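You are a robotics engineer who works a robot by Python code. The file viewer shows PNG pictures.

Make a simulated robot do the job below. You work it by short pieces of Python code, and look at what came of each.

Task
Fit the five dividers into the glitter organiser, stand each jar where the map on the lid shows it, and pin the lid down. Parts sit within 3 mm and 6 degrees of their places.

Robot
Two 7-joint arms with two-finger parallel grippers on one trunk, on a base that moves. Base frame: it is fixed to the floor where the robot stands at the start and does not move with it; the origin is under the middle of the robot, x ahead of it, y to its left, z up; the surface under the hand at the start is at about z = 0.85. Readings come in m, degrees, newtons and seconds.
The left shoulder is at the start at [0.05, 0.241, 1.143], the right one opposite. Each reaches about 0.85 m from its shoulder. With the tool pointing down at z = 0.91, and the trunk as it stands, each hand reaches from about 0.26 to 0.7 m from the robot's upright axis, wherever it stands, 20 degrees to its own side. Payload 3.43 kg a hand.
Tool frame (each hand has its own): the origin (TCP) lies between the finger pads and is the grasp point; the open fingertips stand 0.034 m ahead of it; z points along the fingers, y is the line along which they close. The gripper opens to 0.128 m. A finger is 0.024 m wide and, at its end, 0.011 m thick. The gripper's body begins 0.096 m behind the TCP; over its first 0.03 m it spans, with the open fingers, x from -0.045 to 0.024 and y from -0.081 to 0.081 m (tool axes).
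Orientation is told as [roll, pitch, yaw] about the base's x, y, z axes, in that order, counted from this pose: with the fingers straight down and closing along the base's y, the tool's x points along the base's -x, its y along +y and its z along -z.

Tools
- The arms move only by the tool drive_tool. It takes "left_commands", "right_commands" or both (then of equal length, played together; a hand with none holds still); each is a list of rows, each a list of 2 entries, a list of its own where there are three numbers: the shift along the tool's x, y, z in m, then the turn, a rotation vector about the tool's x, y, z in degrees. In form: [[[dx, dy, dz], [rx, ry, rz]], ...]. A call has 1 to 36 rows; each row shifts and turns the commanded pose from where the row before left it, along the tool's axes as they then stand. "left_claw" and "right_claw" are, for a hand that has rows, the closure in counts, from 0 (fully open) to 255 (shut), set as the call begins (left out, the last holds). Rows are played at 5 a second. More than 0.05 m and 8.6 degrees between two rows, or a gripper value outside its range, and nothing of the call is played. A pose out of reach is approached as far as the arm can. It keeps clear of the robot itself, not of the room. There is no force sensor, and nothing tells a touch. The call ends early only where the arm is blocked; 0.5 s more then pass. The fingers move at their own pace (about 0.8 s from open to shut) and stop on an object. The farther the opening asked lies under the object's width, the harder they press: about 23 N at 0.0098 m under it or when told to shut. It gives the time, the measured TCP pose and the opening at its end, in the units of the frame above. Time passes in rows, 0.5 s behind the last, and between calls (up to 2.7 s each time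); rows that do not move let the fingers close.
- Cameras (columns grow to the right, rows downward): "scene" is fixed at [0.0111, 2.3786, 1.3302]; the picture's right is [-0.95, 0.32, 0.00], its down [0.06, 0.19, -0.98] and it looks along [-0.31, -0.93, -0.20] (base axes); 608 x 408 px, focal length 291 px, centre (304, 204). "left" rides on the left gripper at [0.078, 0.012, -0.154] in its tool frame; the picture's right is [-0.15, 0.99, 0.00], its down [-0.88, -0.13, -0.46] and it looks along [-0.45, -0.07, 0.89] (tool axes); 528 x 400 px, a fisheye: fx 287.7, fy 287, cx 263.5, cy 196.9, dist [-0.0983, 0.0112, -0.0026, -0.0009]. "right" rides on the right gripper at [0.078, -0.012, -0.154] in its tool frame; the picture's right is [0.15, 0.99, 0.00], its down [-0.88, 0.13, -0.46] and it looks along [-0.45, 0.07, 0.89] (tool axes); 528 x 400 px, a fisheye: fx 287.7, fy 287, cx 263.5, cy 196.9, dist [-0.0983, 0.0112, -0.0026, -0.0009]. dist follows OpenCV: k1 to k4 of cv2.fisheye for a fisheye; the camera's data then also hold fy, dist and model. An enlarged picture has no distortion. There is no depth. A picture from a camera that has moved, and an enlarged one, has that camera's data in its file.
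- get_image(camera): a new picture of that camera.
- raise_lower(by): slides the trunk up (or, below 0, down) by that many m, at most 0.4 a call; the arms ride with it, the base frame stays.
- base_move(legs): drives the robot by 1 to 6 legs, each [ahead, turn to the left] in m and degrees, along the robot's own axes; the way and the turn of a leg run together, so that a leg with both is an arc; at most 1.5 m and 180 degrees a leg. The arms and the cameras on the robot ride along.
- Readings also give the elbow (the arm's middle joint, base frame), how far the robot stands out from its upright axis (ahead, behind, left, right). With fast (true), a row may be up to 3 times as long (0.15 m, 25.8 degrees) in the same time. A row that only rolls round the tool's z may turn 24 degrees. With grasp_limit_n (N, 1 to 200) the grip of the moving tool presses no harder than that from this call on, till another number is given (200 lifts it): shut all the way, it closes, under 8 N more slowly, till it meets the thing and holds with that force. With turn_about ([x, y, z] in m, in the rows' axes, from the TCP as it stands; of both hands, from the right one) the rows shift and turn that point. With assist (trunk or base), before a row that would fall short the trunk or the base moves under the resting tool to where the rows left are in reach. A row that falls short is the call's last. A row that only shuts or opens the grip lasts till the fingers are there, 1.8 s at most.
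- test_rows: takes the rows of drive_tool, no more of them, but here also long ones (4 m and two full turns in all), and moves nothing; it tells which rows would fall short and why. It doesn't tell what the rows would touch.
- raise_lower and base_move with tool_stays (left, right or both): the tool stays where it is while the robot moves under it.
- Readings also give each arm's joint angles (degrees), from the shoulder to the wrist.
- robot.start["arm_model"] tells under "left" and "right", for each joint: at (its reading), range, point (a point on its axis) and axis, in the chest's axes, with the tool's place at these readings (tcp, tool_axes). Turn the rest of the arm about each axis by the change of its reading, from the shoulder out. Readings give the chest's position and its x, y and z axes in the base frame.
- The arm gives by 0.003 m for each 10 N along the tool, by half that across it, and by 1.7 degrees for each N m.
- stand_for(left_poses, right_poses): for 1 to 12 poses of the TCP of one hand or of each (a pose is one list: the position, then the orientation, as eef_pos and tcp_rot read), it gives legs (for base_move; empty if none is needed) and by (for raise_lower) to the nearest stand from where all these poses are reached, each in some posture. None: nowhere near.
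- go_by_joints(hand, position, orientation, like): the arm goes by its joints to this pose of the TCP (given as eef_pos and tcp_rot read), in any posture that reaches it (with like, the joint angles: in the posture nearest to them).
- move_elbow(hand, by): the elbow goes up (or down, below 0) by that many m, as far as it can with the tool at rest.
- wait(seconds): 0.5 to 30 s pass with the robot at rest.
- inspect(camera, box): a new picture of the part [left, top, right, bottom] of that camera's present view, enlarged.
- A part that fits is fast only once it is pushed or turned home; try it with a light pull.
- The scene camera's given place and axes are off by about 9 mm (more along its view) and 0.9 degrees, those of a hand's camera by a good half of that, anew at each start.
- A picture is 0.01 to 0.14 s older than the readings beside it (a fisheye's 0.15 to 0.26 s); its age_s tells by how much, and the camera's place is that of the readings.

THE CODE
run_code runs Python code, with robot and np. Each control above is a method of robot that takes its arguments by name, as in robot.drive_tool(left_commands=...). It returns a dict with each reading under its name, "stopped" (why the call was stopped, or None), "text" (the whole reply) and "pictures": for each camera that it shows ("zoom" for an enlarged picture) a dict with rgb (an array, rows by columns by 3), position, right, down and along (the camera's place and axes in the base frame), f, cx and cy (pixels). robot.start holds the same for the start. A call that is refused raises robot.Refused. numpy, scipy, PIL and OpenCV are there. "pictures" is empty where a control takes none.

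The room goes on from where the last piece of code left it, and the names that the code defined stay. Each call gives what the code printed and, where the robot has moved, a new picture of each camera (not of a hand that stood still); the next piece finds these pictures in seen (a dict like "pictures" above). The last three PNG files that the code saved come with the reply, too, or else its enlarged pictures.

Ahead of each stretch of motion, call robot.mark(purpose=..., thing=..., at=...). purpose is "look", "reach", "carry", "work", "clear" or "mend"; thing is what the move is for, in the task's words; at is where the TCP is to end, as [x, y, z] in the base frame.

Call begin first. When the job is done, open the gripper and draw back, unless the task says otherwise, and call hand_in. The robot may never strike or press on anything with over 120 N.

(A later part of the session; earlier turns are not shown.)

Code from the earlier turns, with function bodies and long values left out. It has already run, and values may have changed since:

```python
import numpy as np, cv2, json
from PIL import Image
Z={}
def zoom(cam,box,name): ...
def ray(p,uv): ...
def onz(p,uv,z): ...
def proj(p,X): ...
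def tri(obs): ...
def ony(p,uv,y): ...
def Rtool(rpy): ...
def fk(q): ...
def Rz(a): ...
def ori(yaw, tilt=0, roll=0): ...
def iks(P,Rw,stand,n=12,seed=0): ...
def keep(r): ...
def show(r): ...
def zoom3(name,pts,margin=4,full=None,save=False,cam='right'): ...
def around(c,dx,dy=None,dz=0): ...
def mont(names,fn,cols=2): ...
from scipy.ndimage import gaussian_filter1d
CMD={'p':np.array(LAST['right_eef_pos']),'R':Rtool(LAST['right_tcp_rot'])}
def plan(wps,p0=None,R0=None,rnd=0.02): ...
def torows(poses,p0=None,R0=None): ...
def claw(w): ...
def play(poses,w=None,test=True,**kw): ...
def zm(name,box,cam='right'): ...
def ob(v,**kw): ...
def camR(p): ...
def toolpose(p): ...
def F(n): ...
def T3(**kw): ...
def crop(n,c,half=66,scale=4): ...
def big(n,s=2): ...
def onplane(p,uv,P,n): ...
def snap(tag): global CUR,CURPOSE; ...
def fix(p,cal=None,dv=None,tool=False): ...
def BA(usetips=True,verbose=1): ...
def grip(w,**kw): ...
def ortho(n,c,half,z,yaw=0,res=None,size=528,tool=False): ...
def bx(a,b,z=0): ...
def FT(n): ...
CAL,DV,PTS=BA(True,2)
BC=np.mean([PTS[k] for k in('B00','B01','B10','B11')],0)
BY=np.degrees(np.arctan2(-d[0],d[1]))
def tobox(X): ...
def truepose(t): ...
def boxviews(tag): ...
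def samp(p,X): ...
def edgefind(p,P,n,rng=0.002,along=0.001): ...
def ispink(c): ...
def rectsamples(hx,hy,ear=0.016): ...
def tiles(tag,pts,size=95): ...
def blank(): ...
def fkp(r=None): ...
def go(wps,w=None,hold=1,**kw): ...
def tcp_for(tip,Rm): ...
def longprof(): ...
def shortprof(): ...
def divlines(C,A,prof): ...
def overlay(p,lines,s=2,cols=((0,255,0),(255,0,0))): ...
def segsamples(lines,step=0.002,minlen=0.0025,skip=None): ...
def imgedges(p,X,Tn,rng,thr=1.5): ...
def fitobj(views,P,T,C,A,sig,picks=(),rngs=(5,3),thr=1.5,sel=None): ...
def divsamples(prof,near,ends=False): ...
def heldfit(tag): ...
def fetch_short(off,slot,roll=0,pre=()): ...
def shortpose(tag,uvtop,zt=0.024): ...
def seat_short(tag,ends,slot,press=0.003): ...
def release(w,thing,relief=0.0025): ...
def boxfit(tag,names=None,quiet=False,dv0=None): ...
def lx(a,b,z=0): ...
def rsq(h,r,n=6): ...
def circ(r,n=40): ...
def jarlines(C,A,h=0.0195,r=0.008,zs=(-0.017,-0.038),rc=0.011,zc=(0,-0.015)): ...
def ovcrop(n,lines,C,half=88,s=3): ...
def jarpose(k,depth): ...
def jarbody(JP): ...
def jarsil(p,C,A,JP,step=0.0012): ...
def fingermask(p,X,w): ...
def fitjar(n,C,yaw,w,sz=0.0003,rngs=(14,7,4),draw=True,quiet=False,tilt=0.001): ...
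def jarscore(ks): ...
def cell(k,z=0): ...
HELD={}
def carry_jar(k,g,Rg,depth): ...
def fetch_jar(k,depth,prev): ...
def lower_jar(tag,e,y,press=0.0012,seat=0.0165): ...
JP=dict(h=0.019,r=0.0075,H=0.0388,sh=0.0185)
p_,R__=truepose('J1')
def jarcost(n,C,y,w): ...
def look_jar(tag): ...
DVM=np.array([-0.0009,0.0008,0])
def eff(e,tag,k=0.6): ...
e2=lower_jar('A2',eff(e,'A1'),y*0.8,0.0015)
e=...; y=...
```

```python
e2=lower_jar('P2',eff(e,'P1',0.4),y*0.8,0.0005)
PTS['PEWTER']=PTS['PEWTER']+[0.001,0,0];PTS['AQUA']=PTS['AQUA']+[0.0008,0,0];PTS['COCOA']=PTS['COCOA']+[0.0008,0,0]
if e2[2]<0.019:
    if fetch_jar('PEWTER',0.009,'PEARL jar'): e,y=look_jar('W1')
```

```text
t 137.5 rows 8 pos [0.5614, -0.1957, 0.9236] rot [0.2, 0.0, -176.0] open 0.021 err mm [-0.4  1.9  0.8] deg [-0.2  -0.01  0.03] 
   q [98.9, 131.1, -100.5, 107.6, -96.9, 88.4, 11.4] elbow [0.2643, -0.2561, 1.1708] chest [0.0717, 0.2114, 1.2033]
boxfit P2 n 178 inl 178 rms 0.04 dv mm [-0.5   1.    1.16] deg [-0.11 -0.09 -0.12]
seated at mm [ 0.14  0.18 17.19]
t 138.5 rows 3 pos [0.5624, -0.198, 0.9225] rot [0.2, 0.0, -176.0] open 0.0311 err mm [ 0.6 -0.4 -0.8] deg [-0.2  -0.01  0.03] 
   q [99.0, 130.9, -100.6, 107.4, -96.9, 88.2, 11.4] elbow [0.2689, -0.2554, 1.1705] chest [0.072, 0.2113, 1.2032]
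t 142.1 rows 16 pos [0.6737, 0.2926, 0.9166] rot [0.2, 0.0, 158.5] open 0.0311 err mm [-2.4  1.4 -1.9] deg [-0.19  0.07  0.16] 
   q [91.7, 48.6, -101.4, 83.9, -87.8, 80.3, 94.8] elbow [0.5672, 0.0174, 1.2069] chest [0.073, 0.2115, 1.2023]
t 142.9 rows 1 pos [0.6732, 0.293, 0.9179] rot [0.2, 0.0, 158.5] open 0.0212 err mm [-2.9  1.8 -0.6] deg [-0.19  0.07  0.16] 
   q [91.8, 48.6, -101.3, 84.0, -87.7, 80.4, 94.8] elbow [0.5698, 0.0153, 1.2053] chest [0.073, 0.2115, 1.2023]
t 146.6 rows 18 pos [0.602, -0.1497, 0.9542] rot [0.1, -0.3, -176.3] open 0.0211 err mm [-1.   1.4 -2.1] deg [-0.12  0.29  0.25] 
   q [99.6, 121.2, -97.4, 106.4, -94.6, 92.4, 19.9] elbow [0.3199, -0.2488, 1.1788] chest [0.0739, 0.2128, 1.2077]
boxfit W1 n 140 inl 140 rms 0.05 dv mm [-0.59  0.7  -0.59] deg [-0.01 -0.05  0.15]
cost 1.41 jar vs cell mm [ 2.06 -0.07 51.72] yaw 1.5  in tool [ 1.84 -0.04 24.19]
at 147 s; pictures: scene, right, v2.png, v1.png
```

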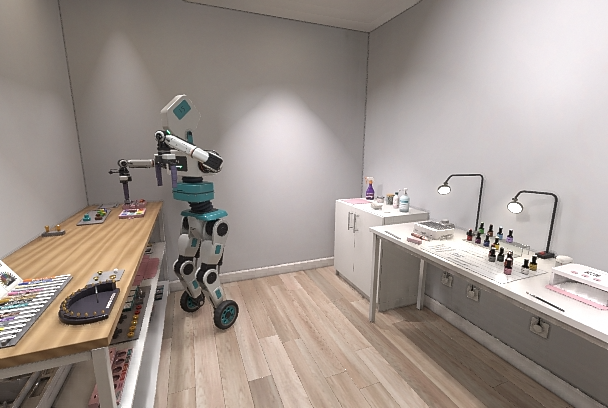

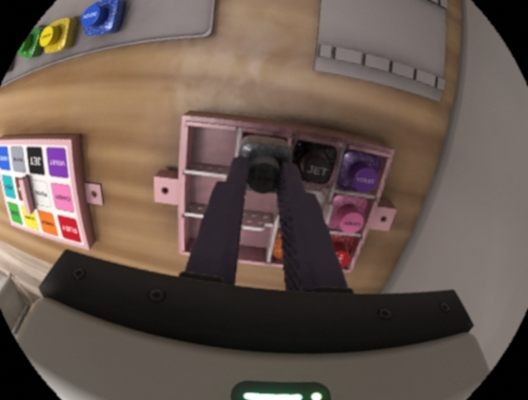

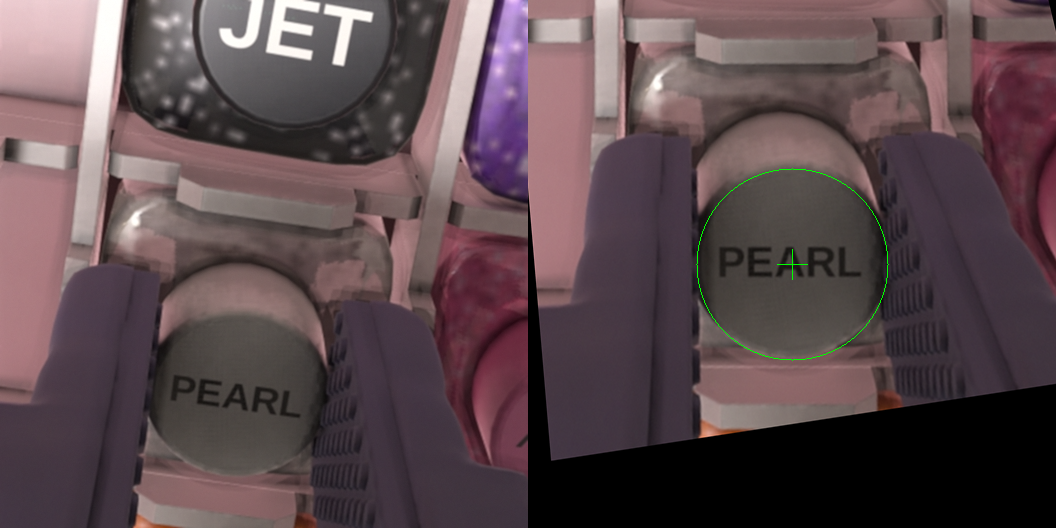

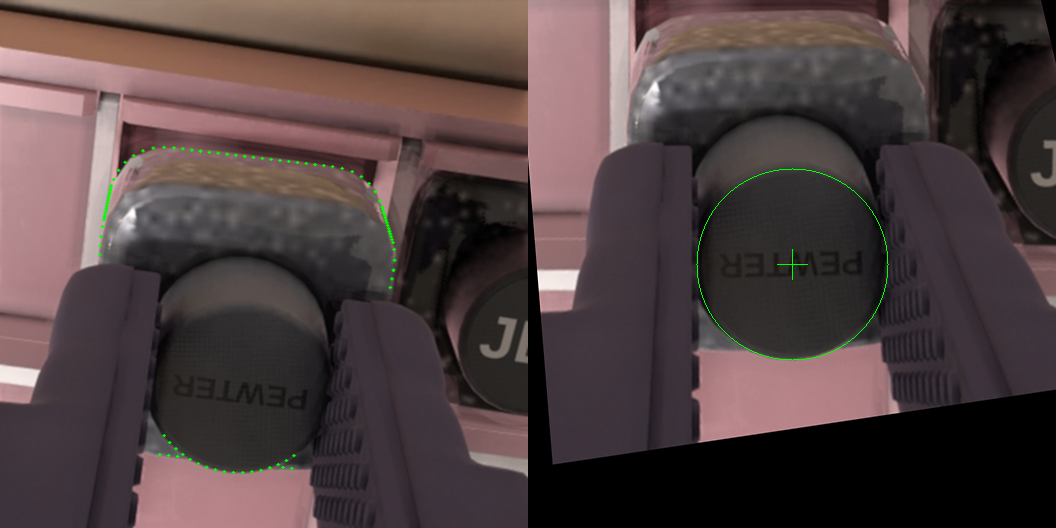

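```python
DVM=np.array([-0.0006,0.0007,0])
e2=lower_jar('W2',eff(e,'W1',0.4),y*0.8,0.0008)
if e2[2]<0.019:
    if fetch_jar('LEMON',0.009,'PEWTER jar'): e,y=look_jar('L1')
```

```text
t 148.3 rows 8 pos [0.6001, -0.1497, 0.9195] rot [0.3, -0.2, -177.5] open 0.0211 err mm [-0.9  1.5 -0.7] deg [-0.31  0.19  0.25] 
   q [100.5, 121.4, -104.4, 105.9, -96.9, 86.6, 21.1] elbow [0.3195, -0.2478, 1.1791] chest [0.0718, 0.2121, 1.2095]
boxfit W2 n 169 inl 169 rms 0.05 dv mm [-0.4   0.78  1.05] deg [-0.19  0.03  0.2 ]
seated at mm [ 0.16 -0.04 17.33]
t 149.5 rows 3 pos [0.6005, -0.1497, 0.9194] rot [-0.2, -0.1, -177.5] open 0.0307 err mm [-0.5  1.5 -1.3] deg [0.2  0.11 0.25] 
   q [100.6, 121.7, -104.5, 105.8, -96.6, 86.2, 20.7] elbow [0.3198, -0.2514, 1.1774] chest [0.0721, 0.2119, 1.2095]
t 152.2 rows 11 pos [0.704, 0.0915, 0.9176] rot [0.1, 0.0, -176.5] open 0.0307 err mm [-0.5  1.1 -0.9] deg [-0.1  -0.01  0.14] 
   q [93.6, 78.4, -104.0, 93.5, -90.0, 79.5, 49.6] elbow [0.5095, -0.1329, 1.2071] chest [0.073, 0.2111, 1.2077]
t 152.9 rows 1 pos [0.704, 0.0916, 0.9176] rot [0.1, 0.1, -176.5] open 0.0215 err mm [-0.5  1.2 -0.9] deg [-0.09 -0.11  0.14] 
   q [93.6, 78.4, -104.0, 93.5, -90.0, 79.6, 49.7] elbow [0.5095, -0.1329, 1.2071] chest [0.073, 0.2111, 1.2077]
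t 156.0 rows 15 pos [0.5146, -0.156, 0.9547] rot [0.1, 0.0, -176.5] open 0.0215 err mm [-0.6  0.4 -1.6] deg [-0.1  -0.01  0.05] 
   q [97.7, 137.8, -95.3, 122.4, -95.0, 92.9, 19.4] elbow [0.2271, -0.2551, 1.1797] chest [0.0731, 0.2111, 1.2079]
boxfit L1 n 171 inl 170 rms 0.03 dv mm [-0.47 -0.24 -0.24] deg [ 0.   -0.2   0.02]
cost 1.57 jar vs cell mm [ 0.2  -0.99 52.07] yaw 0.9  in tool [-0.15 -0.07 24.19]
at 156 s; pictures: scene, right, v2.png, v1.png
```

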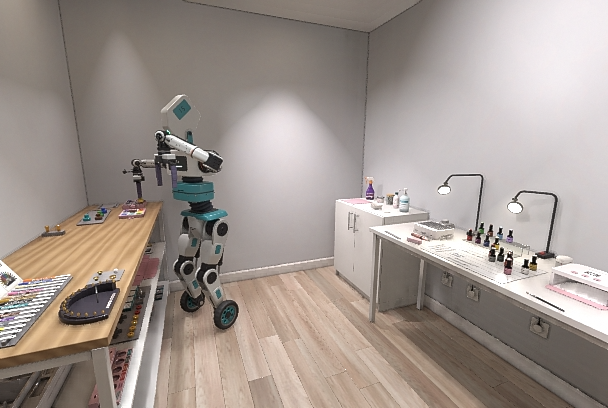

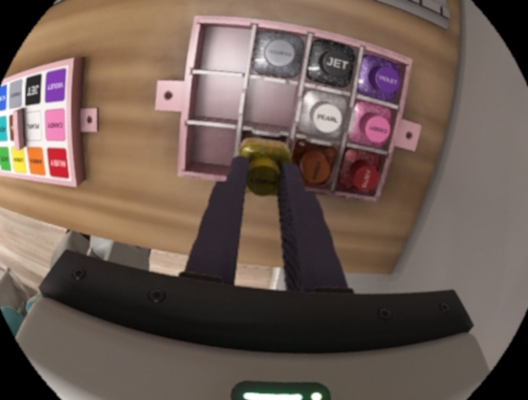

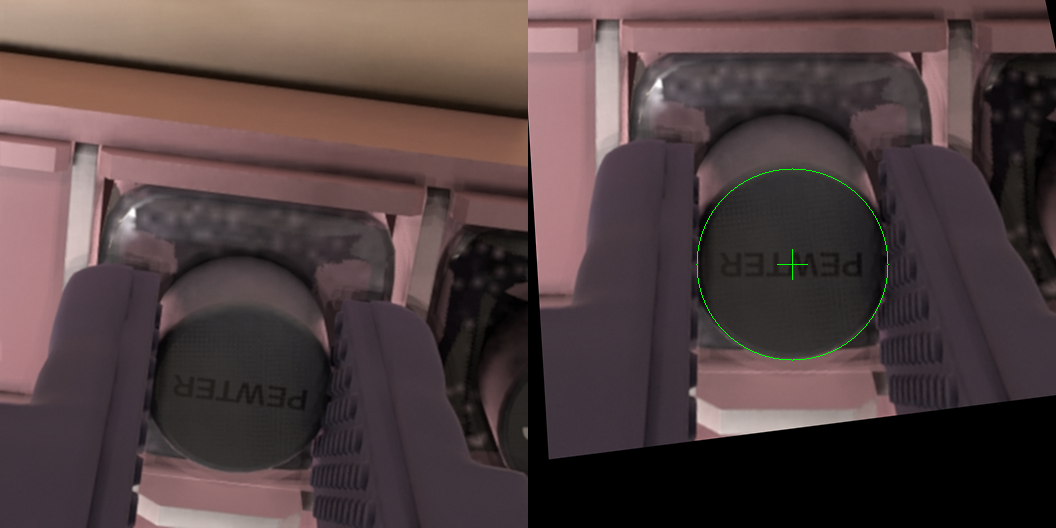

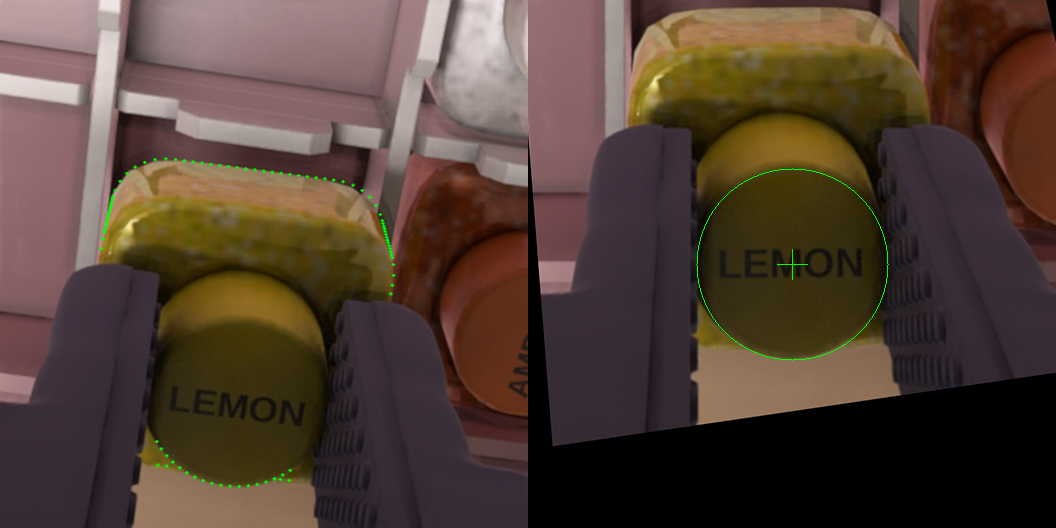

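```python
def textangle(o):
    g_=cv2.cvtColor(o,cv2.COLOR_RGB2GRAY).astype(np.float32);n=o.shape[0]
    hp=cv2.GaussianBlur(g_,(0,0),1.2)-cv2.medianBlur(g_.astype(np.uint8),41).astype(np.float32)
    yy,xx=np.mgrid[:n,:n];m=np.hypot(xx-n/2,yy-n/2)<n/2*9.3/20;hp=np.abs(hp)*m;hp[hp<0.35*hp.max()]=0
    best=[]
    for a in np.r_[np.arange(-10,10.1,0.25),np.arange(80,100.1,0.25)]:
        M=cv2.getRotationMatrix2D((n/2,n/2),-a,1);pr=gaussian_filter1d(cv2.warpAffine(hp,M,(n,n)).sum(1),1.0);best.append((np.sum(np.diff(pr)**2),a))
    a=max(best)[1];return (a+45)%90-45
def check_jars(tag,ks,fn='v3.png',cols=4,z=0.0168):
    ims=[]
    for k in ks:
        n=tag+'_'+k;zoom3(n,around(cell(k,0.008),0.022,0.022,0.01),2,full=fix(CUR));o=ortho(n,cell(k),0.02,BC[2]+z,BY,size=320).copy();a=textangle(o)
        cv2.circle(o,(160,160),88,(0,255,0),1);cv2.line(o,(60,160),(260,160),(0,255,0),1);cv2.line(o,(160,60),(160,260),(0,255,0),1);cv2.putText(o,'%.1f'%a,(5,20),0,0.7,(255,255,0),2);ims.append(o)
    mont(ims,fn,cols)
check_jars('L1',['PEWTER','JET','VIOLET','PEARL','CANDY','AMBER','RUBY'])
```

```text
at 156 s; pictures: v3.png
```

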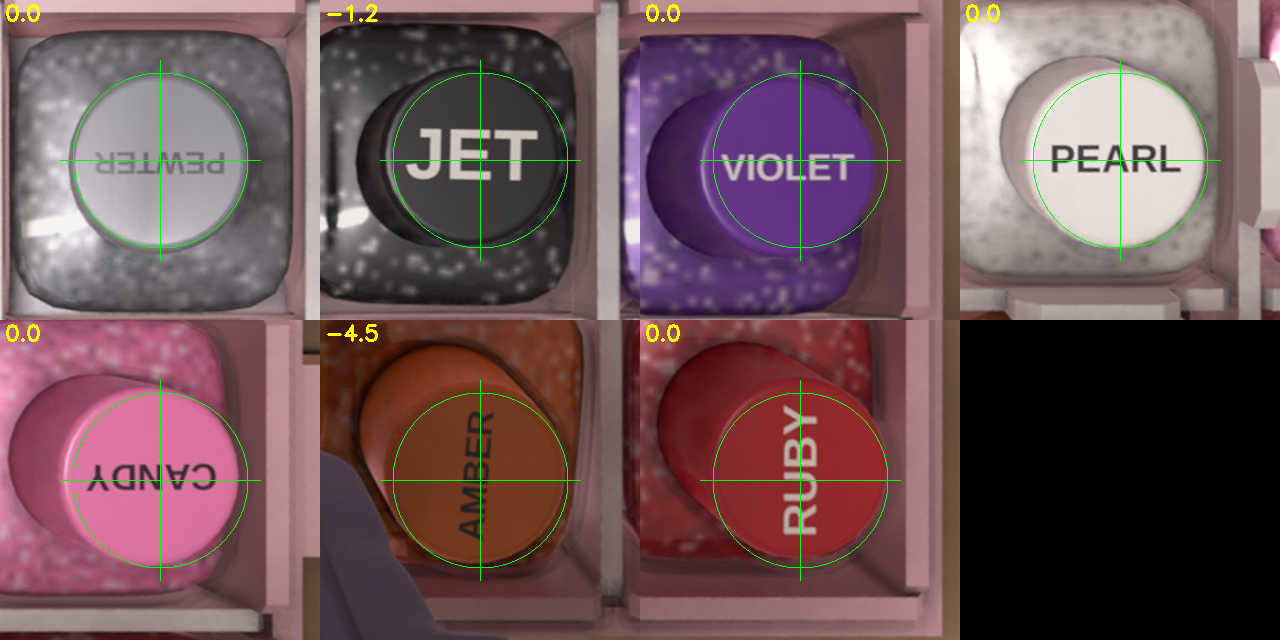

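```python
e2=lower_jar('L2',eff(e,'L1',0.4),y*0.8,0.001)
if e2[2]<0.019:
    if fetch_jar('COCOA',0.0064,'LEMON jar'): e,y=look_jar('O1')
```

```text
t 157.7 rows 8 pos [0.5138, -0.155, 0.9195] rot [0.2, 0.2, -177.0] open 0.0215 err mm [-1.2  0.8 -0.2] deg [-0.19 -0.21  0.25] 
   q [98.4, 137.7, -102.4, 121.8, -99.0, 87.6, 20.1] elbow [0.232, -0.2553, 1.1701] chest [0.0733, 0.2126, 1.2075]
boxfit L2 n 186 inl 186 rms 0.04 dv mm [0.25 0.29 1.05] deg [-0.14 -0.18  0.2 ]
seated at mm [ 0.77  0.05 16.79]
t 158.9 rows 3 pos [0.5149, -0.1552, 0.9175] rot [0.2, 0.2, -177.0] open 0.0316 err mm [-0.1  0.6 -2.7] deg [-0.19 -0.21  0.25] 
   q [98.4, 137.7, -102.5, 121.8, -99.1, 87.4, 20.2] elbow [0.232, -0.2553, 1.1701] chest [0.0736, 0.2124, 1.2074]
t 162.1 rows 14 pos [0.686, 0.2251, 0.9191] rot [0.1, 0.1, -177.0] open 0.0316 err mm [-2.2  1.8 -2. ] deg [-0.09 -0.11 -0.09] 
   q [94.3, 59.0, -105.6, 89.1, -87.6, 78.2, 64.7] elbow [0.5548, -0.0395, 1.2151] chest [0.0728, 0.2114, 1.2086]
t 162.8 rows 1 pos [0.686, 0.225, 0.9191] rot [0.1, 0.1, -177.0] open 0.0215 err mm [-2.2  1.7 -2. ] deg [-0.09 -0.11 -0.09] 
   q [94.2, 59.0, -105.6, 89.1, -87.6, 78.2, 64.7] elbow [0.5548, -0.0395, 1.2151] chest [0.0728, 0.2114, 1.2086]
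t 166.3 rows 17 pos [0.5579, -0.1531, 0.9581] rot [0.2, 0.1, -176.5] open 0.0214 err mm [-1.2  0.7 -0.8] deg [-0.19 -0.11  0.05] 
   q [102.4, 129.8, -96.7, 115.1, -96.2, 96.0, 20.1] elbow [0.2765, -0.2548, 1.1619] chest [0.0725, 0.2115, 1.2058]
boxfit O1 n 182 inl 182 rms 0.08 dv mm [-1.12 -0.25 -0.5 ] deg [-0.13 -0.22  0.02]
cost 1.75 jar vs cell mm [ 0.02 -0.9  51.81] yaw 1.1  in tool [ 0.3  -0.19 26.79]
at 166 s; pictures: scene, right, v2.png, v1.png
```

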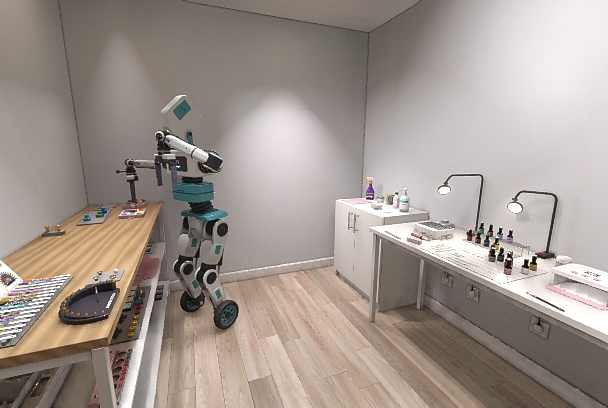

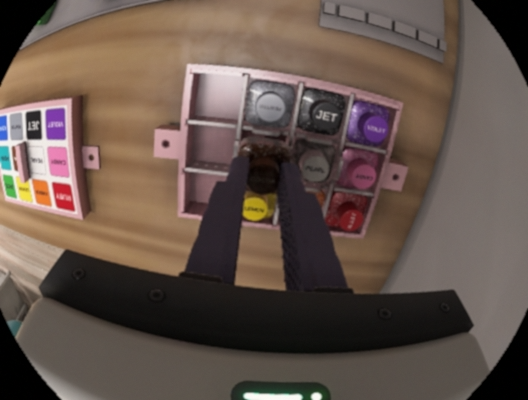

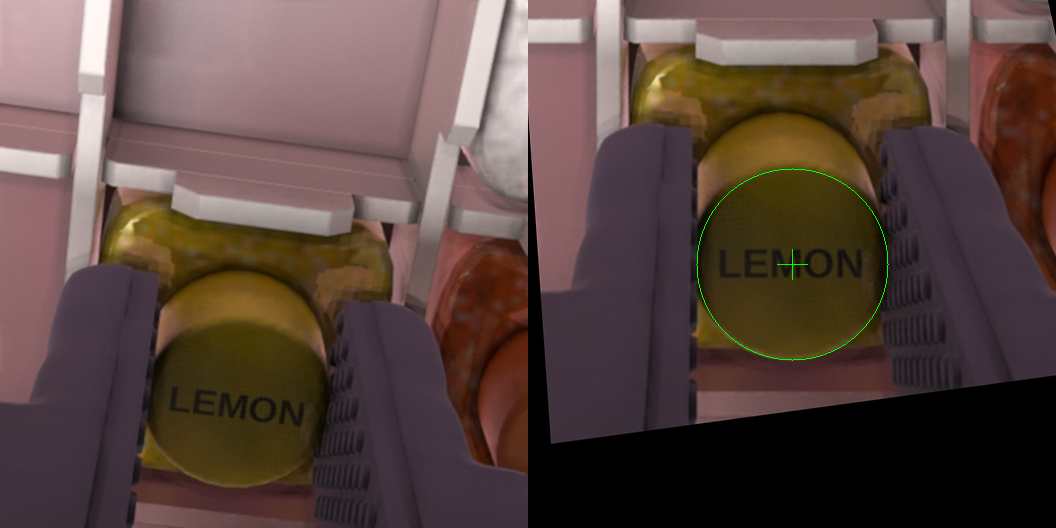

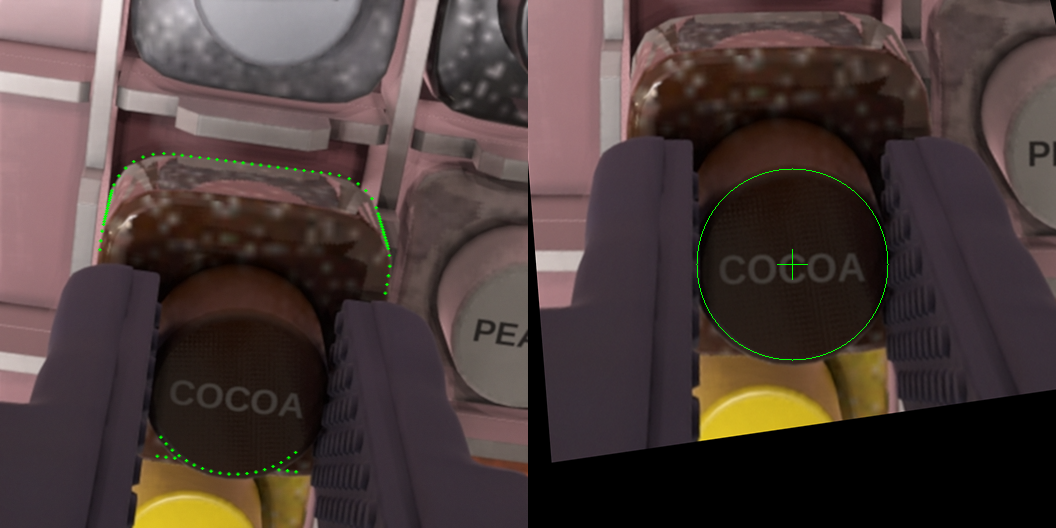

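```python
DVM=np.array([-0.0004,0.0006,0])
e2=lower_jar('O2',eff(e+[-0.0003,0,0],'O1',0.4),y*0.8,0.0005)
if e2[2]<0.019:
    if fetch_jar('AZURE',0.009,'COCOA jar'): e,y=look_jar('Z1')
```

```text
t 168.0 rows 8 pos [0.558, -0.1525, 0.9222] rot [0.2, 0.1, -177.3] open 0.0214 err mm [-1.   0.7 -0.8] deg [-0.2  -0.11  0.12] 
   q [103.1, 130.0, -103.7, 114.4, -99.3, 90.2, 20.9] elbow [0.2757, -0.2535, 1.1603] chest [0.0725, 0.2115, 1.2055]
boxfit O2 n 171 inl 171 rms 0.04 dv mm [-0.07  0.26 -0.17] deg [-0.06 -0.28  0.06]
seated at mm [ 1.1   0.15 16.33]
t 169.0 rows 3 pos [0.558, -0.1526, 0.9223] rot [0.2, 0.1, -177.3] open 0.0314 err mm [-1.   0.6 -1.2] deg [-0.2  -0.11  0.12] 
   q [103.1, 130.0, -103.6, 114.4, -99.3, 90.3, 20.9] elbow [0.2757, -0.2535, 1.1603] chest [0.0725, 0.2115, 1.2055]
t 171.3 rows 10 pos [0.7159, 0.0298, 0.9163] rot [-0.1, -0.1, -176.8] open 0.0314 err mm [-0.9  1.9 -2.2] deg [0.09 0.11 0.34] 
   q [100.2, 84.6, -111.1, 89.9, -88.8, 79.2, 40.1] elbow [0.4887, -0.159, 1.209] chest [0.0734, 0.2118, 1.2086]
t 172.1 rows 1 pos [0.7159, 0.0298, 0.9163] rot [-0.1, -0.1, -176.8] open 0.0215 err mm [-0.9  1.9 -2.2] deg [0.09 0.11 0.34] 
   q [100.1, 84.6, -111.0, 89.9, -88.9, 79.2, 40.1] elbow [0.4887, -0.159, 1.209] chest [0.0733, 0.2118, 1.2086]
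t 174.6 rows 12 pos [0.601, -0.1062, 0.9552] rot [0.0, -0.1, -176.3] open 0.0215 err mm [ 0.6  1.  -1.1] deg [-0.01  0.1   0.25] 
   q [107.5, 119.1, -102.7, 111.8, -96.8, 95.7, 27.8] elbow [0.3349, -0.2469, 1.1638] chest [0.0733, 0.2118, 1.2085]
boxfit Z1 n 131 inl 131 rms 0.05 dv mm [-0.06  0.6  -0.85] deg [ 0.07 -0.03  0.15]
cost 1.55 jar vs cell mm [ 4.19 -0.16 51.45] yaw 0.1  in tool [ 3.45 -0.06 24.2 ]
at 175 s; pictures: scene, right, v2.png, v1.png
```

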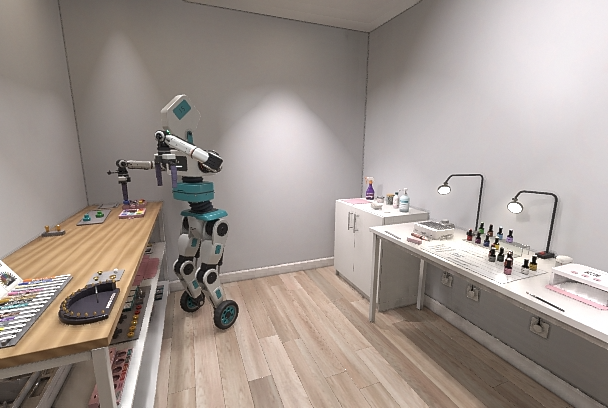

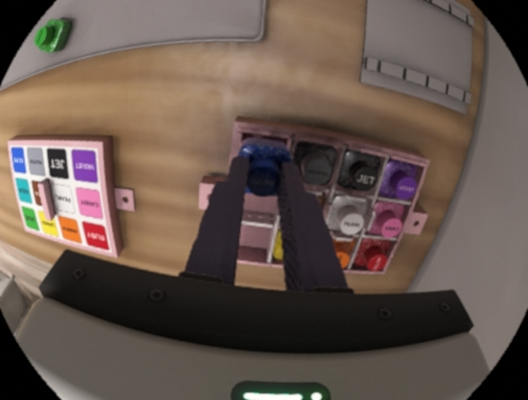

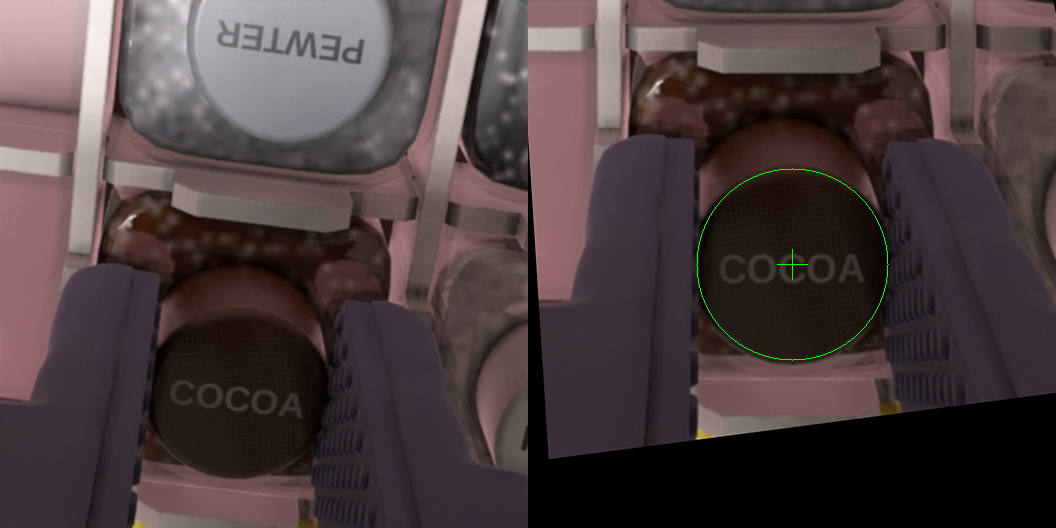

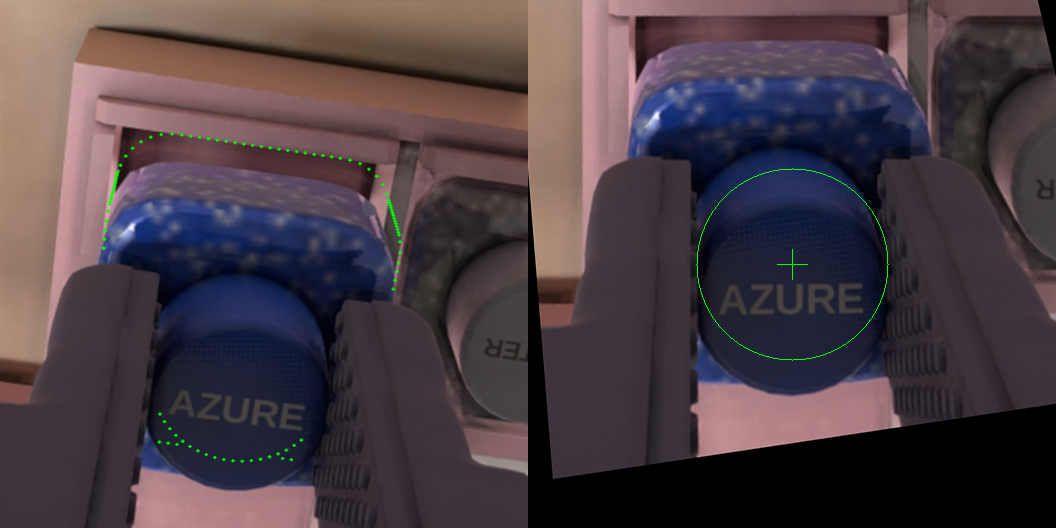

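```python
p_,R__=truepose('Z1')
C,yy,im=fitjar('Z1_j',p_+R__@[-0.0003,0,0.0236],BY,HELD['w'],sz=0.00003,rngs=(6,4));t=R__.T@(C-p_);print(t*1000)
t=np.array([(t[0]-0.0003)/2,0,0.0236]);HELD['tool']=t;e=tobox(p_+R__@t)-tobox(cell('AZURE'));print(e*1000)
def jarcost(n,C,y,w):
    p=F(n);A=Rz(y);P,T=jarsil(p,C,A,JP);m=fingermask(p,C+P@A.T,w);ok,uv,nn=imgedges(p,C+P[m]@A.T,T[m]@A.T,5,0.6)
    e=((proj(p,C+P[m]@A.T)-uv)*nn).sum(1);c=np.where(ok,np.minimum(abs(e),2.5),2.5);cap=P[m][:,2]>-0.002
    return 0.5*c[~cap].mean()+0.5*c[cap].mean()
if abs(e[0])<0.0015:
    e2=lower_jar('Z2',eff(e,'Z1',0.4),(yy-BY)*0.6,0.0012)
    if e2[2]<0.019:
        if fetch_jar('JADE',0.009,'AZURE jar'): e,y=look_jar('D1')
```

```text
Z1_j fit n 78 inl 57 rms px 0.54 shift mm [-0.48  0.16 -0.  ] yaw-BY 0.3
[-0.7648 -0.1874 23.6027]
[ 0.2042 -0.222  52.0497]
t 176.3 rows 8 pos [0.5994, -0.1064, 0.9195] rot [0.1, 0.0, -176.3] open 0.0215 err mm [-0.9  0.6 -0. ] deg [-0.1  -0.01  0.43] 
   q [105.6, 119.1, -108.3, 111.1, -98.7, 88.5, 27.9] elbow [0.3351, -0.2445, 1.1675] chest [0.0731, 0.2119, 1.2086]
boxfit Z2 n 94 inl 94 rms 0.05 dv mm [-0.51  0.36  0.34] deg [ 0.04 -0.05  0.33]
seated at mm [-0.32 -0.23 16.49]
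t 177.3 rows 3 pos [0.5994, -0.1065, 0.9194] rot [0.1, -0.1, -176.8] open 0.0314 err mm [-0.9  0.5 -0.6] deg [-0.11  0.09 -0.07] 
   q [105.6, 119.1, -108.3, 111.2, -98.7, 88.5, 28.4] elbow [0.3351, -0.2445, 1.1675] chest [0.0733, 0.2118, 1.2085]
t 180.0 rows 11 pos [0.7027, 0.1479, 0.9185] rot [-0.1, 0.0, 166.0] open 0.0314 err mm [-1.4  0.6  0. ] deg [ 0.1  -0.02  0.1 ] 
   q [99.8, 69.5, -112.8, 91.3, -86.8, 76.2, 72.9] elbow [0.5358, -0.094, 1.2243] chest [0.0724, 0.2111, 1.2094]
t 180.7 rows 1 pos [0.7025, 0.148, 0.9187] rot [-0.1, 0.1, 166.0] open 0.0215 err mm [-1.6  0.7  0.2] deg [ 0.07 -0.12  0.1 ] 
   q [99.8, 69.5, -112.8, 91.3, -86.8, 76.2, 72.9] elbow [0.5358, -0.094, 1.2243] chest [0.0723, 0.2111, 1.2094]
t 183.8 rows 15 pos [0.5115, -0.112, 0.9537] rot [0.3, 0.0, -176.7] open 0.0215 err mm [-1.   0.5 -2.6] deg [-0.3  -0.02 -0.15] 
   q [100.5, 134.6, -97.2, 128.7, -95.7, 95.0, 29.1] elbow [0.2499, -0.2544, 1.169] chest [0.0725, 0.2125, 1.2063]
boxfit D1 n 171 inl 171 rms 0.03 dv mm [-0.16  0.29 -0.59] deg [-0.16 -0.14 -0.18]
cost 1.20 jar vs cell mm [-0.19 -0.58 51.71] yaw 0.9  in tool [-0.85 -0.03 24.2 ]
at 184 s; pictures: scene, right, v2.png, v1.png
```

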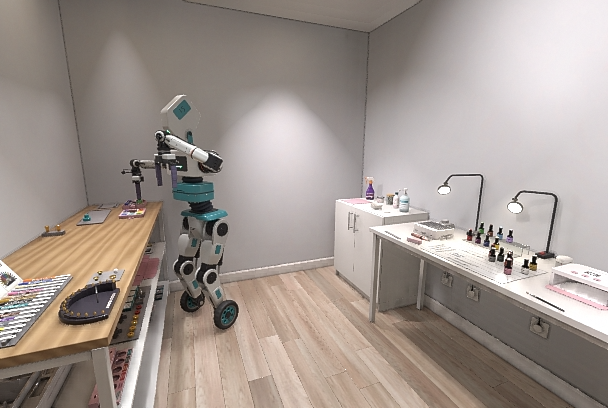

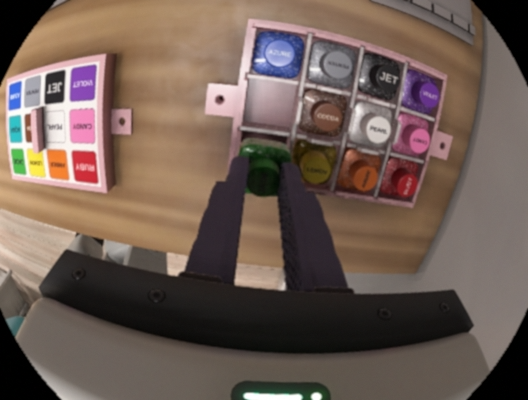

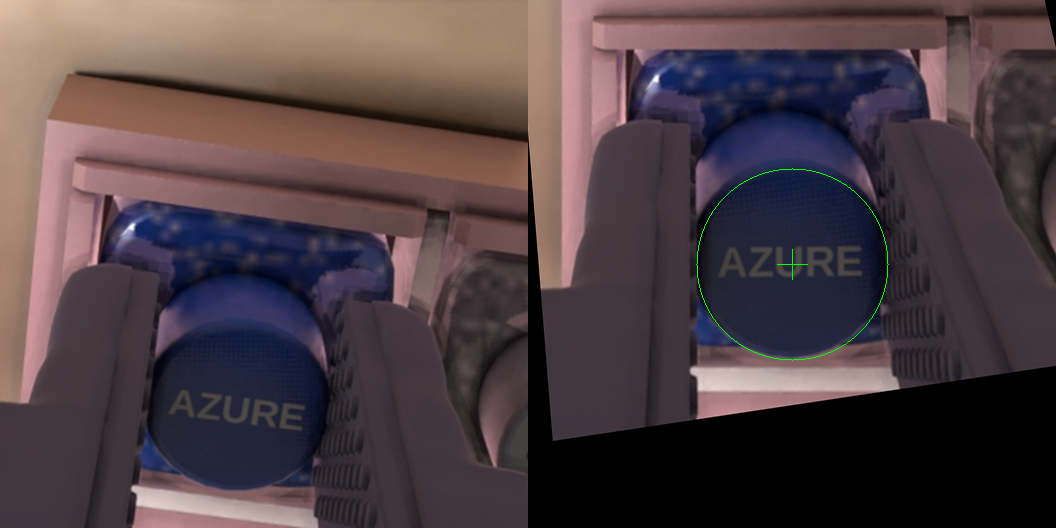

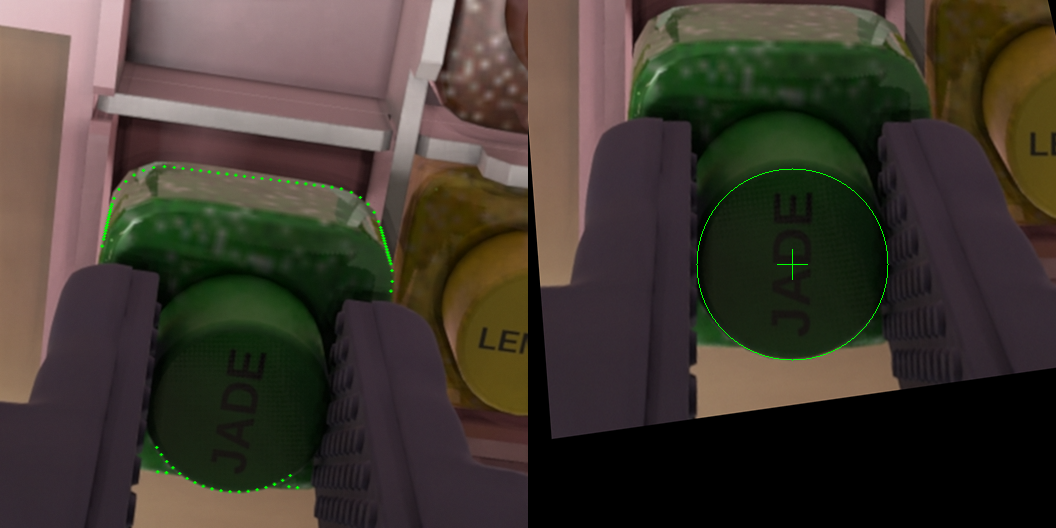

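```python
zm('D1_lid',[5,45,135,200]);zm('D1_handle',[15,95,75,165])
check_jars('D1',['AZURE','COCOA','LEMON','AMBER'])
e2=lower_jar('D2',eff(e,'D1',0.3),0.0,0.0012)
if e2[2]<0.019:
    if fetch_jar('AQUA',0.0062,'JADE jar'): e,y=look_jar('Q1')
```

```text
t 185.5 rows 8 pos [0.5132, -0.1121, 0.9181] rot [0.4, 0.1, -176.8] open 0.0215 err mm [ 0.5 -0.1 -1.7] deg [-0.39 -0.12 -0.25] 
   q [101.2, 134.8, -105.7, 127.9, -101.3, 89.0, 29.1] elbow [0.2487, -0.2542, 1.1653] chest [0.0726, 0.2115, 1.21]
boxfit D2 n 193 inl 193 rms 0.04 dv mm [-0.36  0.42 -0.36] deg [-0.31 -0.22 -0.19]
seated at mm [-0.1  -0.02 15.54]
t 186.5 rows 3 pos [0.5131, -0.1124, 0.9181] rot [-0.1, 0.2, -176.7] open 0.0313 err mm [ 0.4 -0.4 -2.2] deg [ 0.11 -0.19 -0.15] 
   q [101.3, 135.2, -105.6, 127.8, -101.0, 88.7, 28.6] elbow [0.246, -0.2551, 1.1627] chest [0.0726, 0.2115, 1.21]
t 189.6 rows 14 pos [0.7489, 0.2338, 0.9199] rot [0.2, 0.1, -171.8] open 0.0313 err mm [-1.   1.2 -1.4] deg [-0.18 -0.13 -0.02] 
   q [92.8, 51.3, -105.4, 70.1, -83.9, 78.2, 48.0] elbow [0.5663, 0.0017, 1.2127] chest [0.0727, 0.2115, 1.21]
t 190.4 rows 1 pos [0.7493, 0.2329, 0.9195] rot [0.2, 0.1, -171.8] open 0.0211 err mm [-0.6  0.3 -1.8] deg [-0.18 -0.13 -0.02] 
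   q [92.8, 51.2, -105.4, 69.9, -83.9, 78.3, 47.8] elbow [0.5663, 0.0017, 1.2127] chest [0.0726, 0.2115, 1.21]
t 193.9 rows 17 pos [0.5566, -0.1092, 0.9566] rot [0.0, -0.2, -176.5] open 0.0211 err mm [ 0.2  0.6 -2.5] deg [-0.01  0.2   0.05] 
   q [101.4, 126.3, -97.6, 120.4, -94.9, 95.0, 29.1] elbow [0.2936, -0.254, 1.1684] chest [0.0718, 0.2129, 1.2065]
boxfit Q1 n 139 inl 139 rms 0.05 dv mm [ 0.32 -0.24 -1.18] deg [ 0.02 -0.01 -0.01]
cost 1.52 jar vs cell mm [ 0.11 -1.08 51.13] yaw -0.7  in tool [-0.95 -0.02 27.  ]
at 194 s; pictures: scene, right, v3.png, v2.png, v1.png
```

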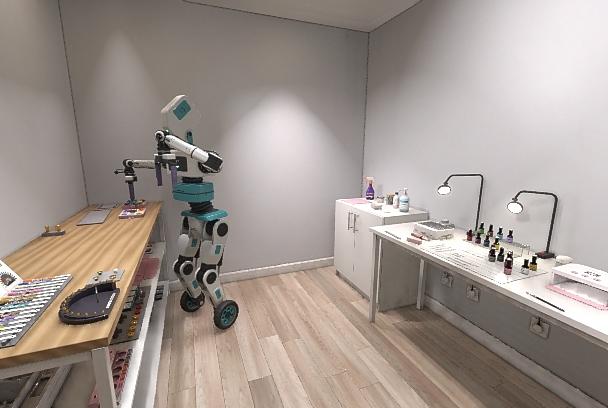

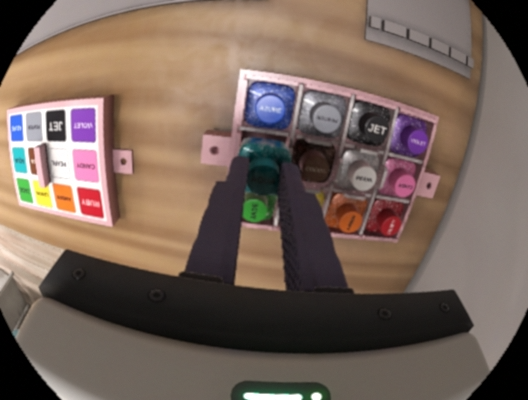

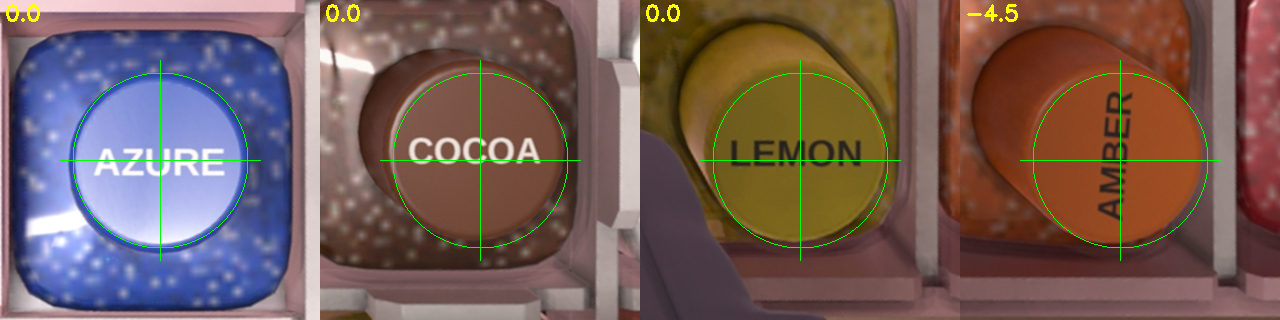

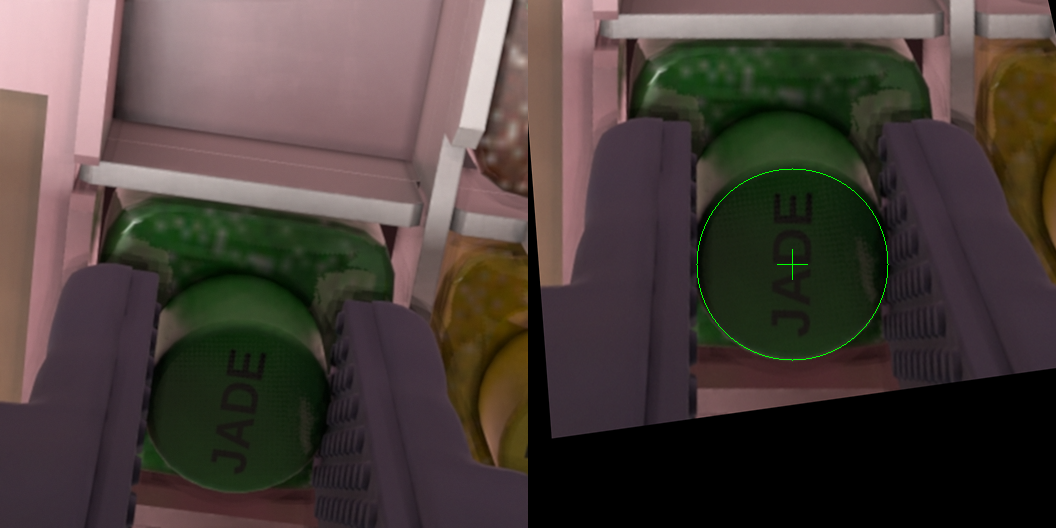

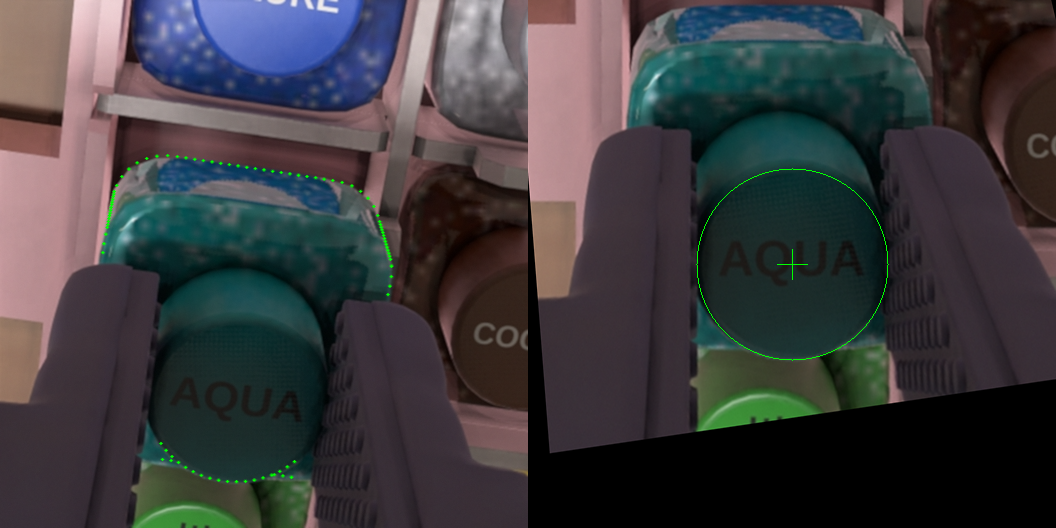

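```python
e2=lower_jar('Q2',eff(e,'Q1',0.3),y*0.6,0.0008)
zm('Q2_lid',[0,80,110,245])
mont([Z['D1_handle']['rgb'],crop('d_lid',(312,300),66,4),crop('e_lid',(318,215),66,4),crop('a_lid2',(228,332),66,4)],'v1.png')
```

```text
t 195.6 rows 8 pos [0.5564, -0.1092, 0.9222] rot [0.0, -0.2, -176.0] open 0.0211 err mm [-0.1 -0.2 -1.4] deg [-0.01  0.2   0.11] 
   q [101.4, 126.4, -104.5, 119.9, -98.4, 89.0, 28.7] elbow [0.2931, -0.2533, 1.1666] chest [0.0718, 0.2129, 1.2066]
boxfit Q2 n 120 inl 119 rms 0.05 dv mm [-0.13  0.16 -0.1 ] deg [0.03 0.06 0.09]
seated at mm [-0.26  0.16 16.78]
at 196 s; pictures: scene, right, v2.png, v1.png
```

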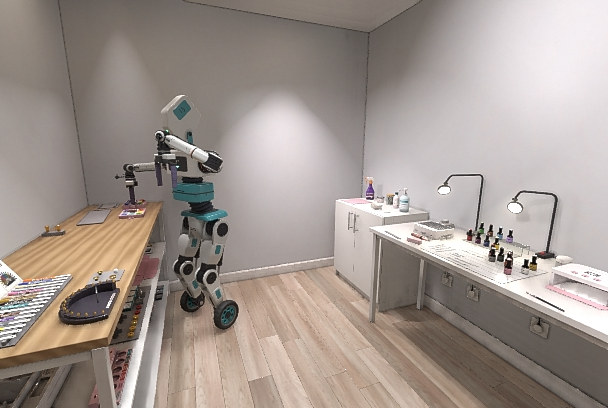

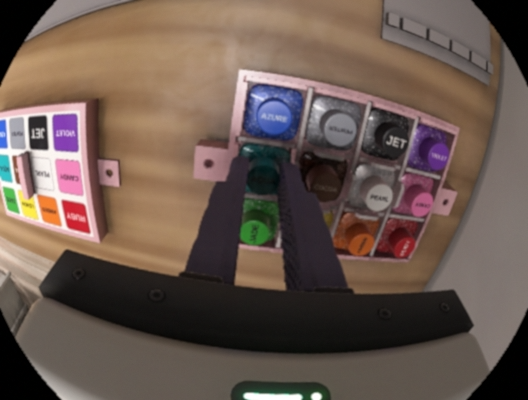

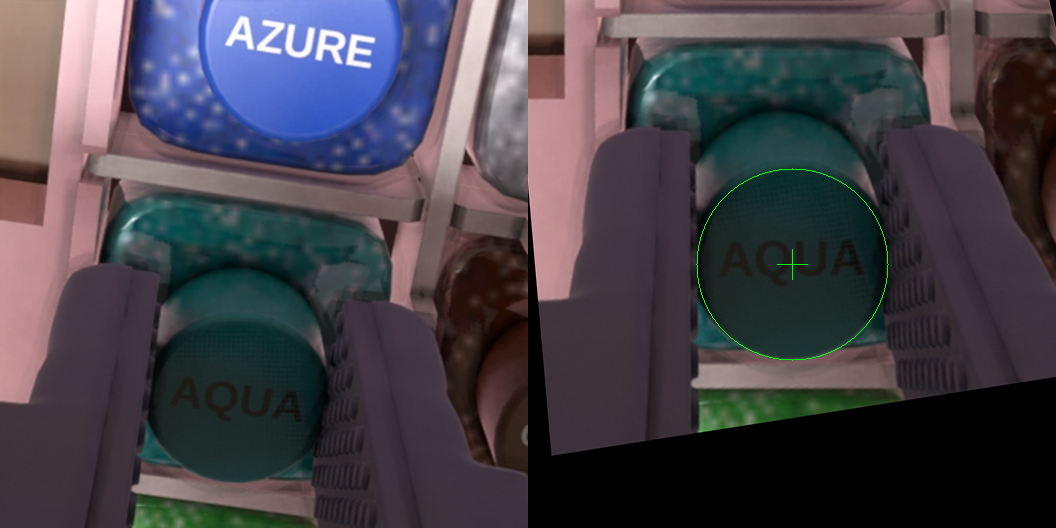

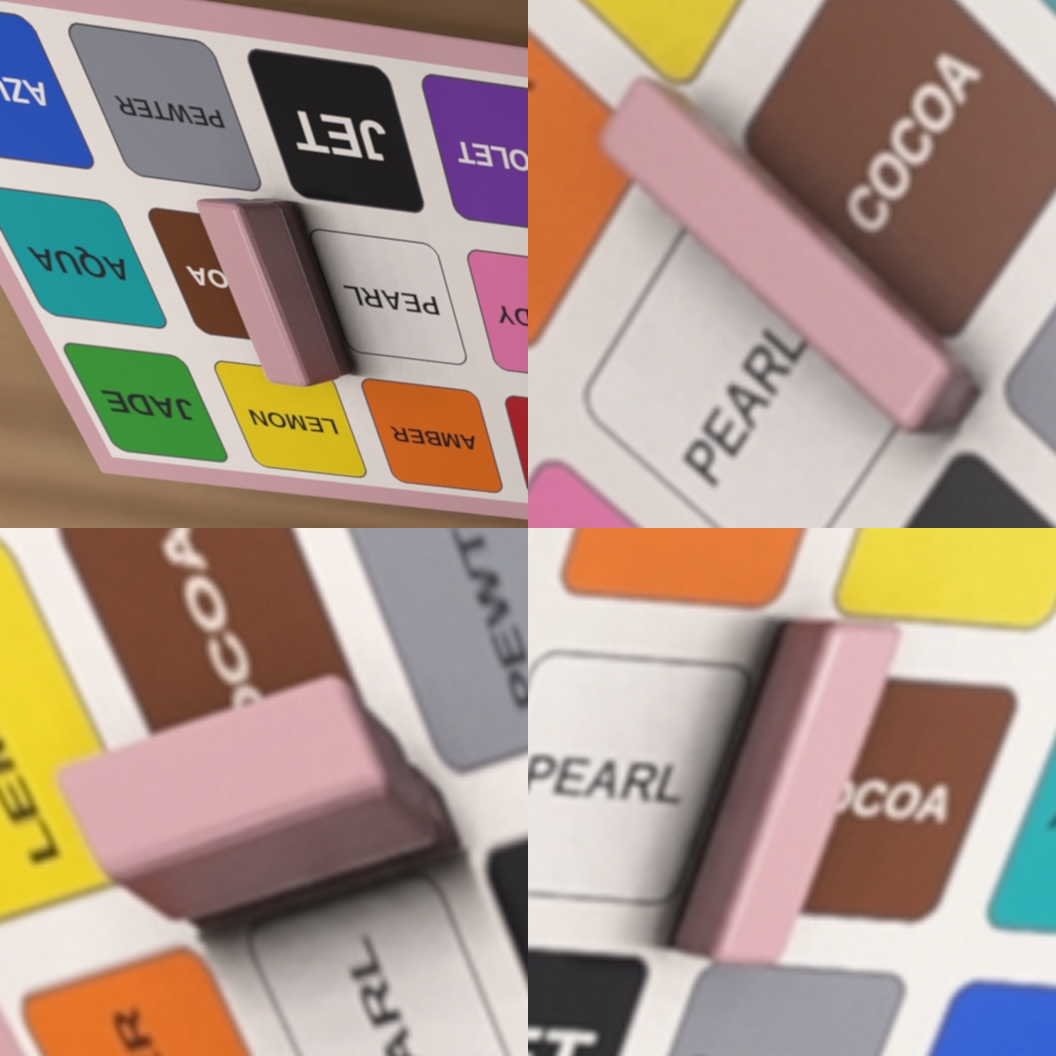

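```python
X,er=T3(d_lid=(308.4,297.5),e_lid=(307.5,211.3),a_lid2=(231.3,333),D1_handle=(255,295));print('handle top',X,er)
LC=np.mean([PTS[k] for k in('Lr','Lj','La','Lv')],0);d=(PTS['Lj']-PTS['Lr'])+(PTS['La']-PTS['Lv']);LY=np.degrees(np.arctan2(-d[0],d[1]));print(LC,LY,PTS['LHm'])
print([np.round(Rz(LY).T@(onz(F('d_lid'),(246+u/4,234+v/4),X[2]-0.0005)-LC)*1000,1) for u,v in[(112,78),(72,135),(432,372),(382,430)]])
release(0.031,'AQUA jar',0.0005)
p0=CMD['p'].copy();R0=CMD['R'].copy();Rl=ori(-180+LY);hl=np.array([LC[0],LC[1],X[2]+0.018+0.034])
robot.mark(purpose='reach',thing='lid',at=[LC[0],LC[1],LC[2]+0.036])
r=go([(p0+[0,0,0.018],R0,0.016),(p0+[-0.006,0.016,0.04],R0,0.03),(np.array([0.535,-0.03,0.965]),Rl,0.04)],hold=3)
snap('K0');boxfit('K0');check_jars('K0',['AZURE','PEWTER','JET','VIOLET','AQUA','COCOA','PEARL','CANDY','JADE','LEMON','AMBER','RUBY'],z=0.016)
zoom3('K0_box',around(BC,0.075,0.1,0.015),2,full=fix(CUR));Image.fromarray(big('K0_box')).save('v1.png')
```

```text
handle top [0.5088 0.136  0.8908] [0.79, 0.1, 0.63, 1.22]
[0.5087 0.1357 0.8736] 4.35278726237407 [0.5168 0.0291 0.8542]
[array([-24.7,   4.7,  16.6]), array([-25.3,  -4.6,  16.6]), array([25. ,  5.8, 16.6]), array([24. , -5.1, 16.6])]
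t 196.6 rows 3 pos [0.5563, -0.1092, 0.9222] rot [0.0, -0.2, -176.0] open 0.0317 err mm [-0.2 -0.2 -1.9] deg [-0.01  0.2   0.11] 
   q [101.4, 126.4, -104.5, 119.9, -98.4, 89.0, 28.7] elbow [0.2941, -0.2531, 1.1654] chest [0.0718, 0.2129, 1.2066]
t 198.3 rows 8 pos [0.5336, -0.0286, 0.9643] rot [0.3, 0.0, -175.5] open 0.0317 err mm [-1.4  1.4 -0.7] deg [-0.3  -0.02  0.15] 
   q [102.9, 119.6, -100.0, 132.1, -94.1, 95.3, 46.4] elbow [0.3312, -0.2482, 1.1742] chest [0.0729, 0.2112, 1.2081]
boxfit K0 n 218 inl 208 rms 0.07 dv mm [-0.84  0.   -0.03] deg [-0.09 -0.2   0.11]
at 198 s; pictures: scene, right, v3.png, v1.png
```

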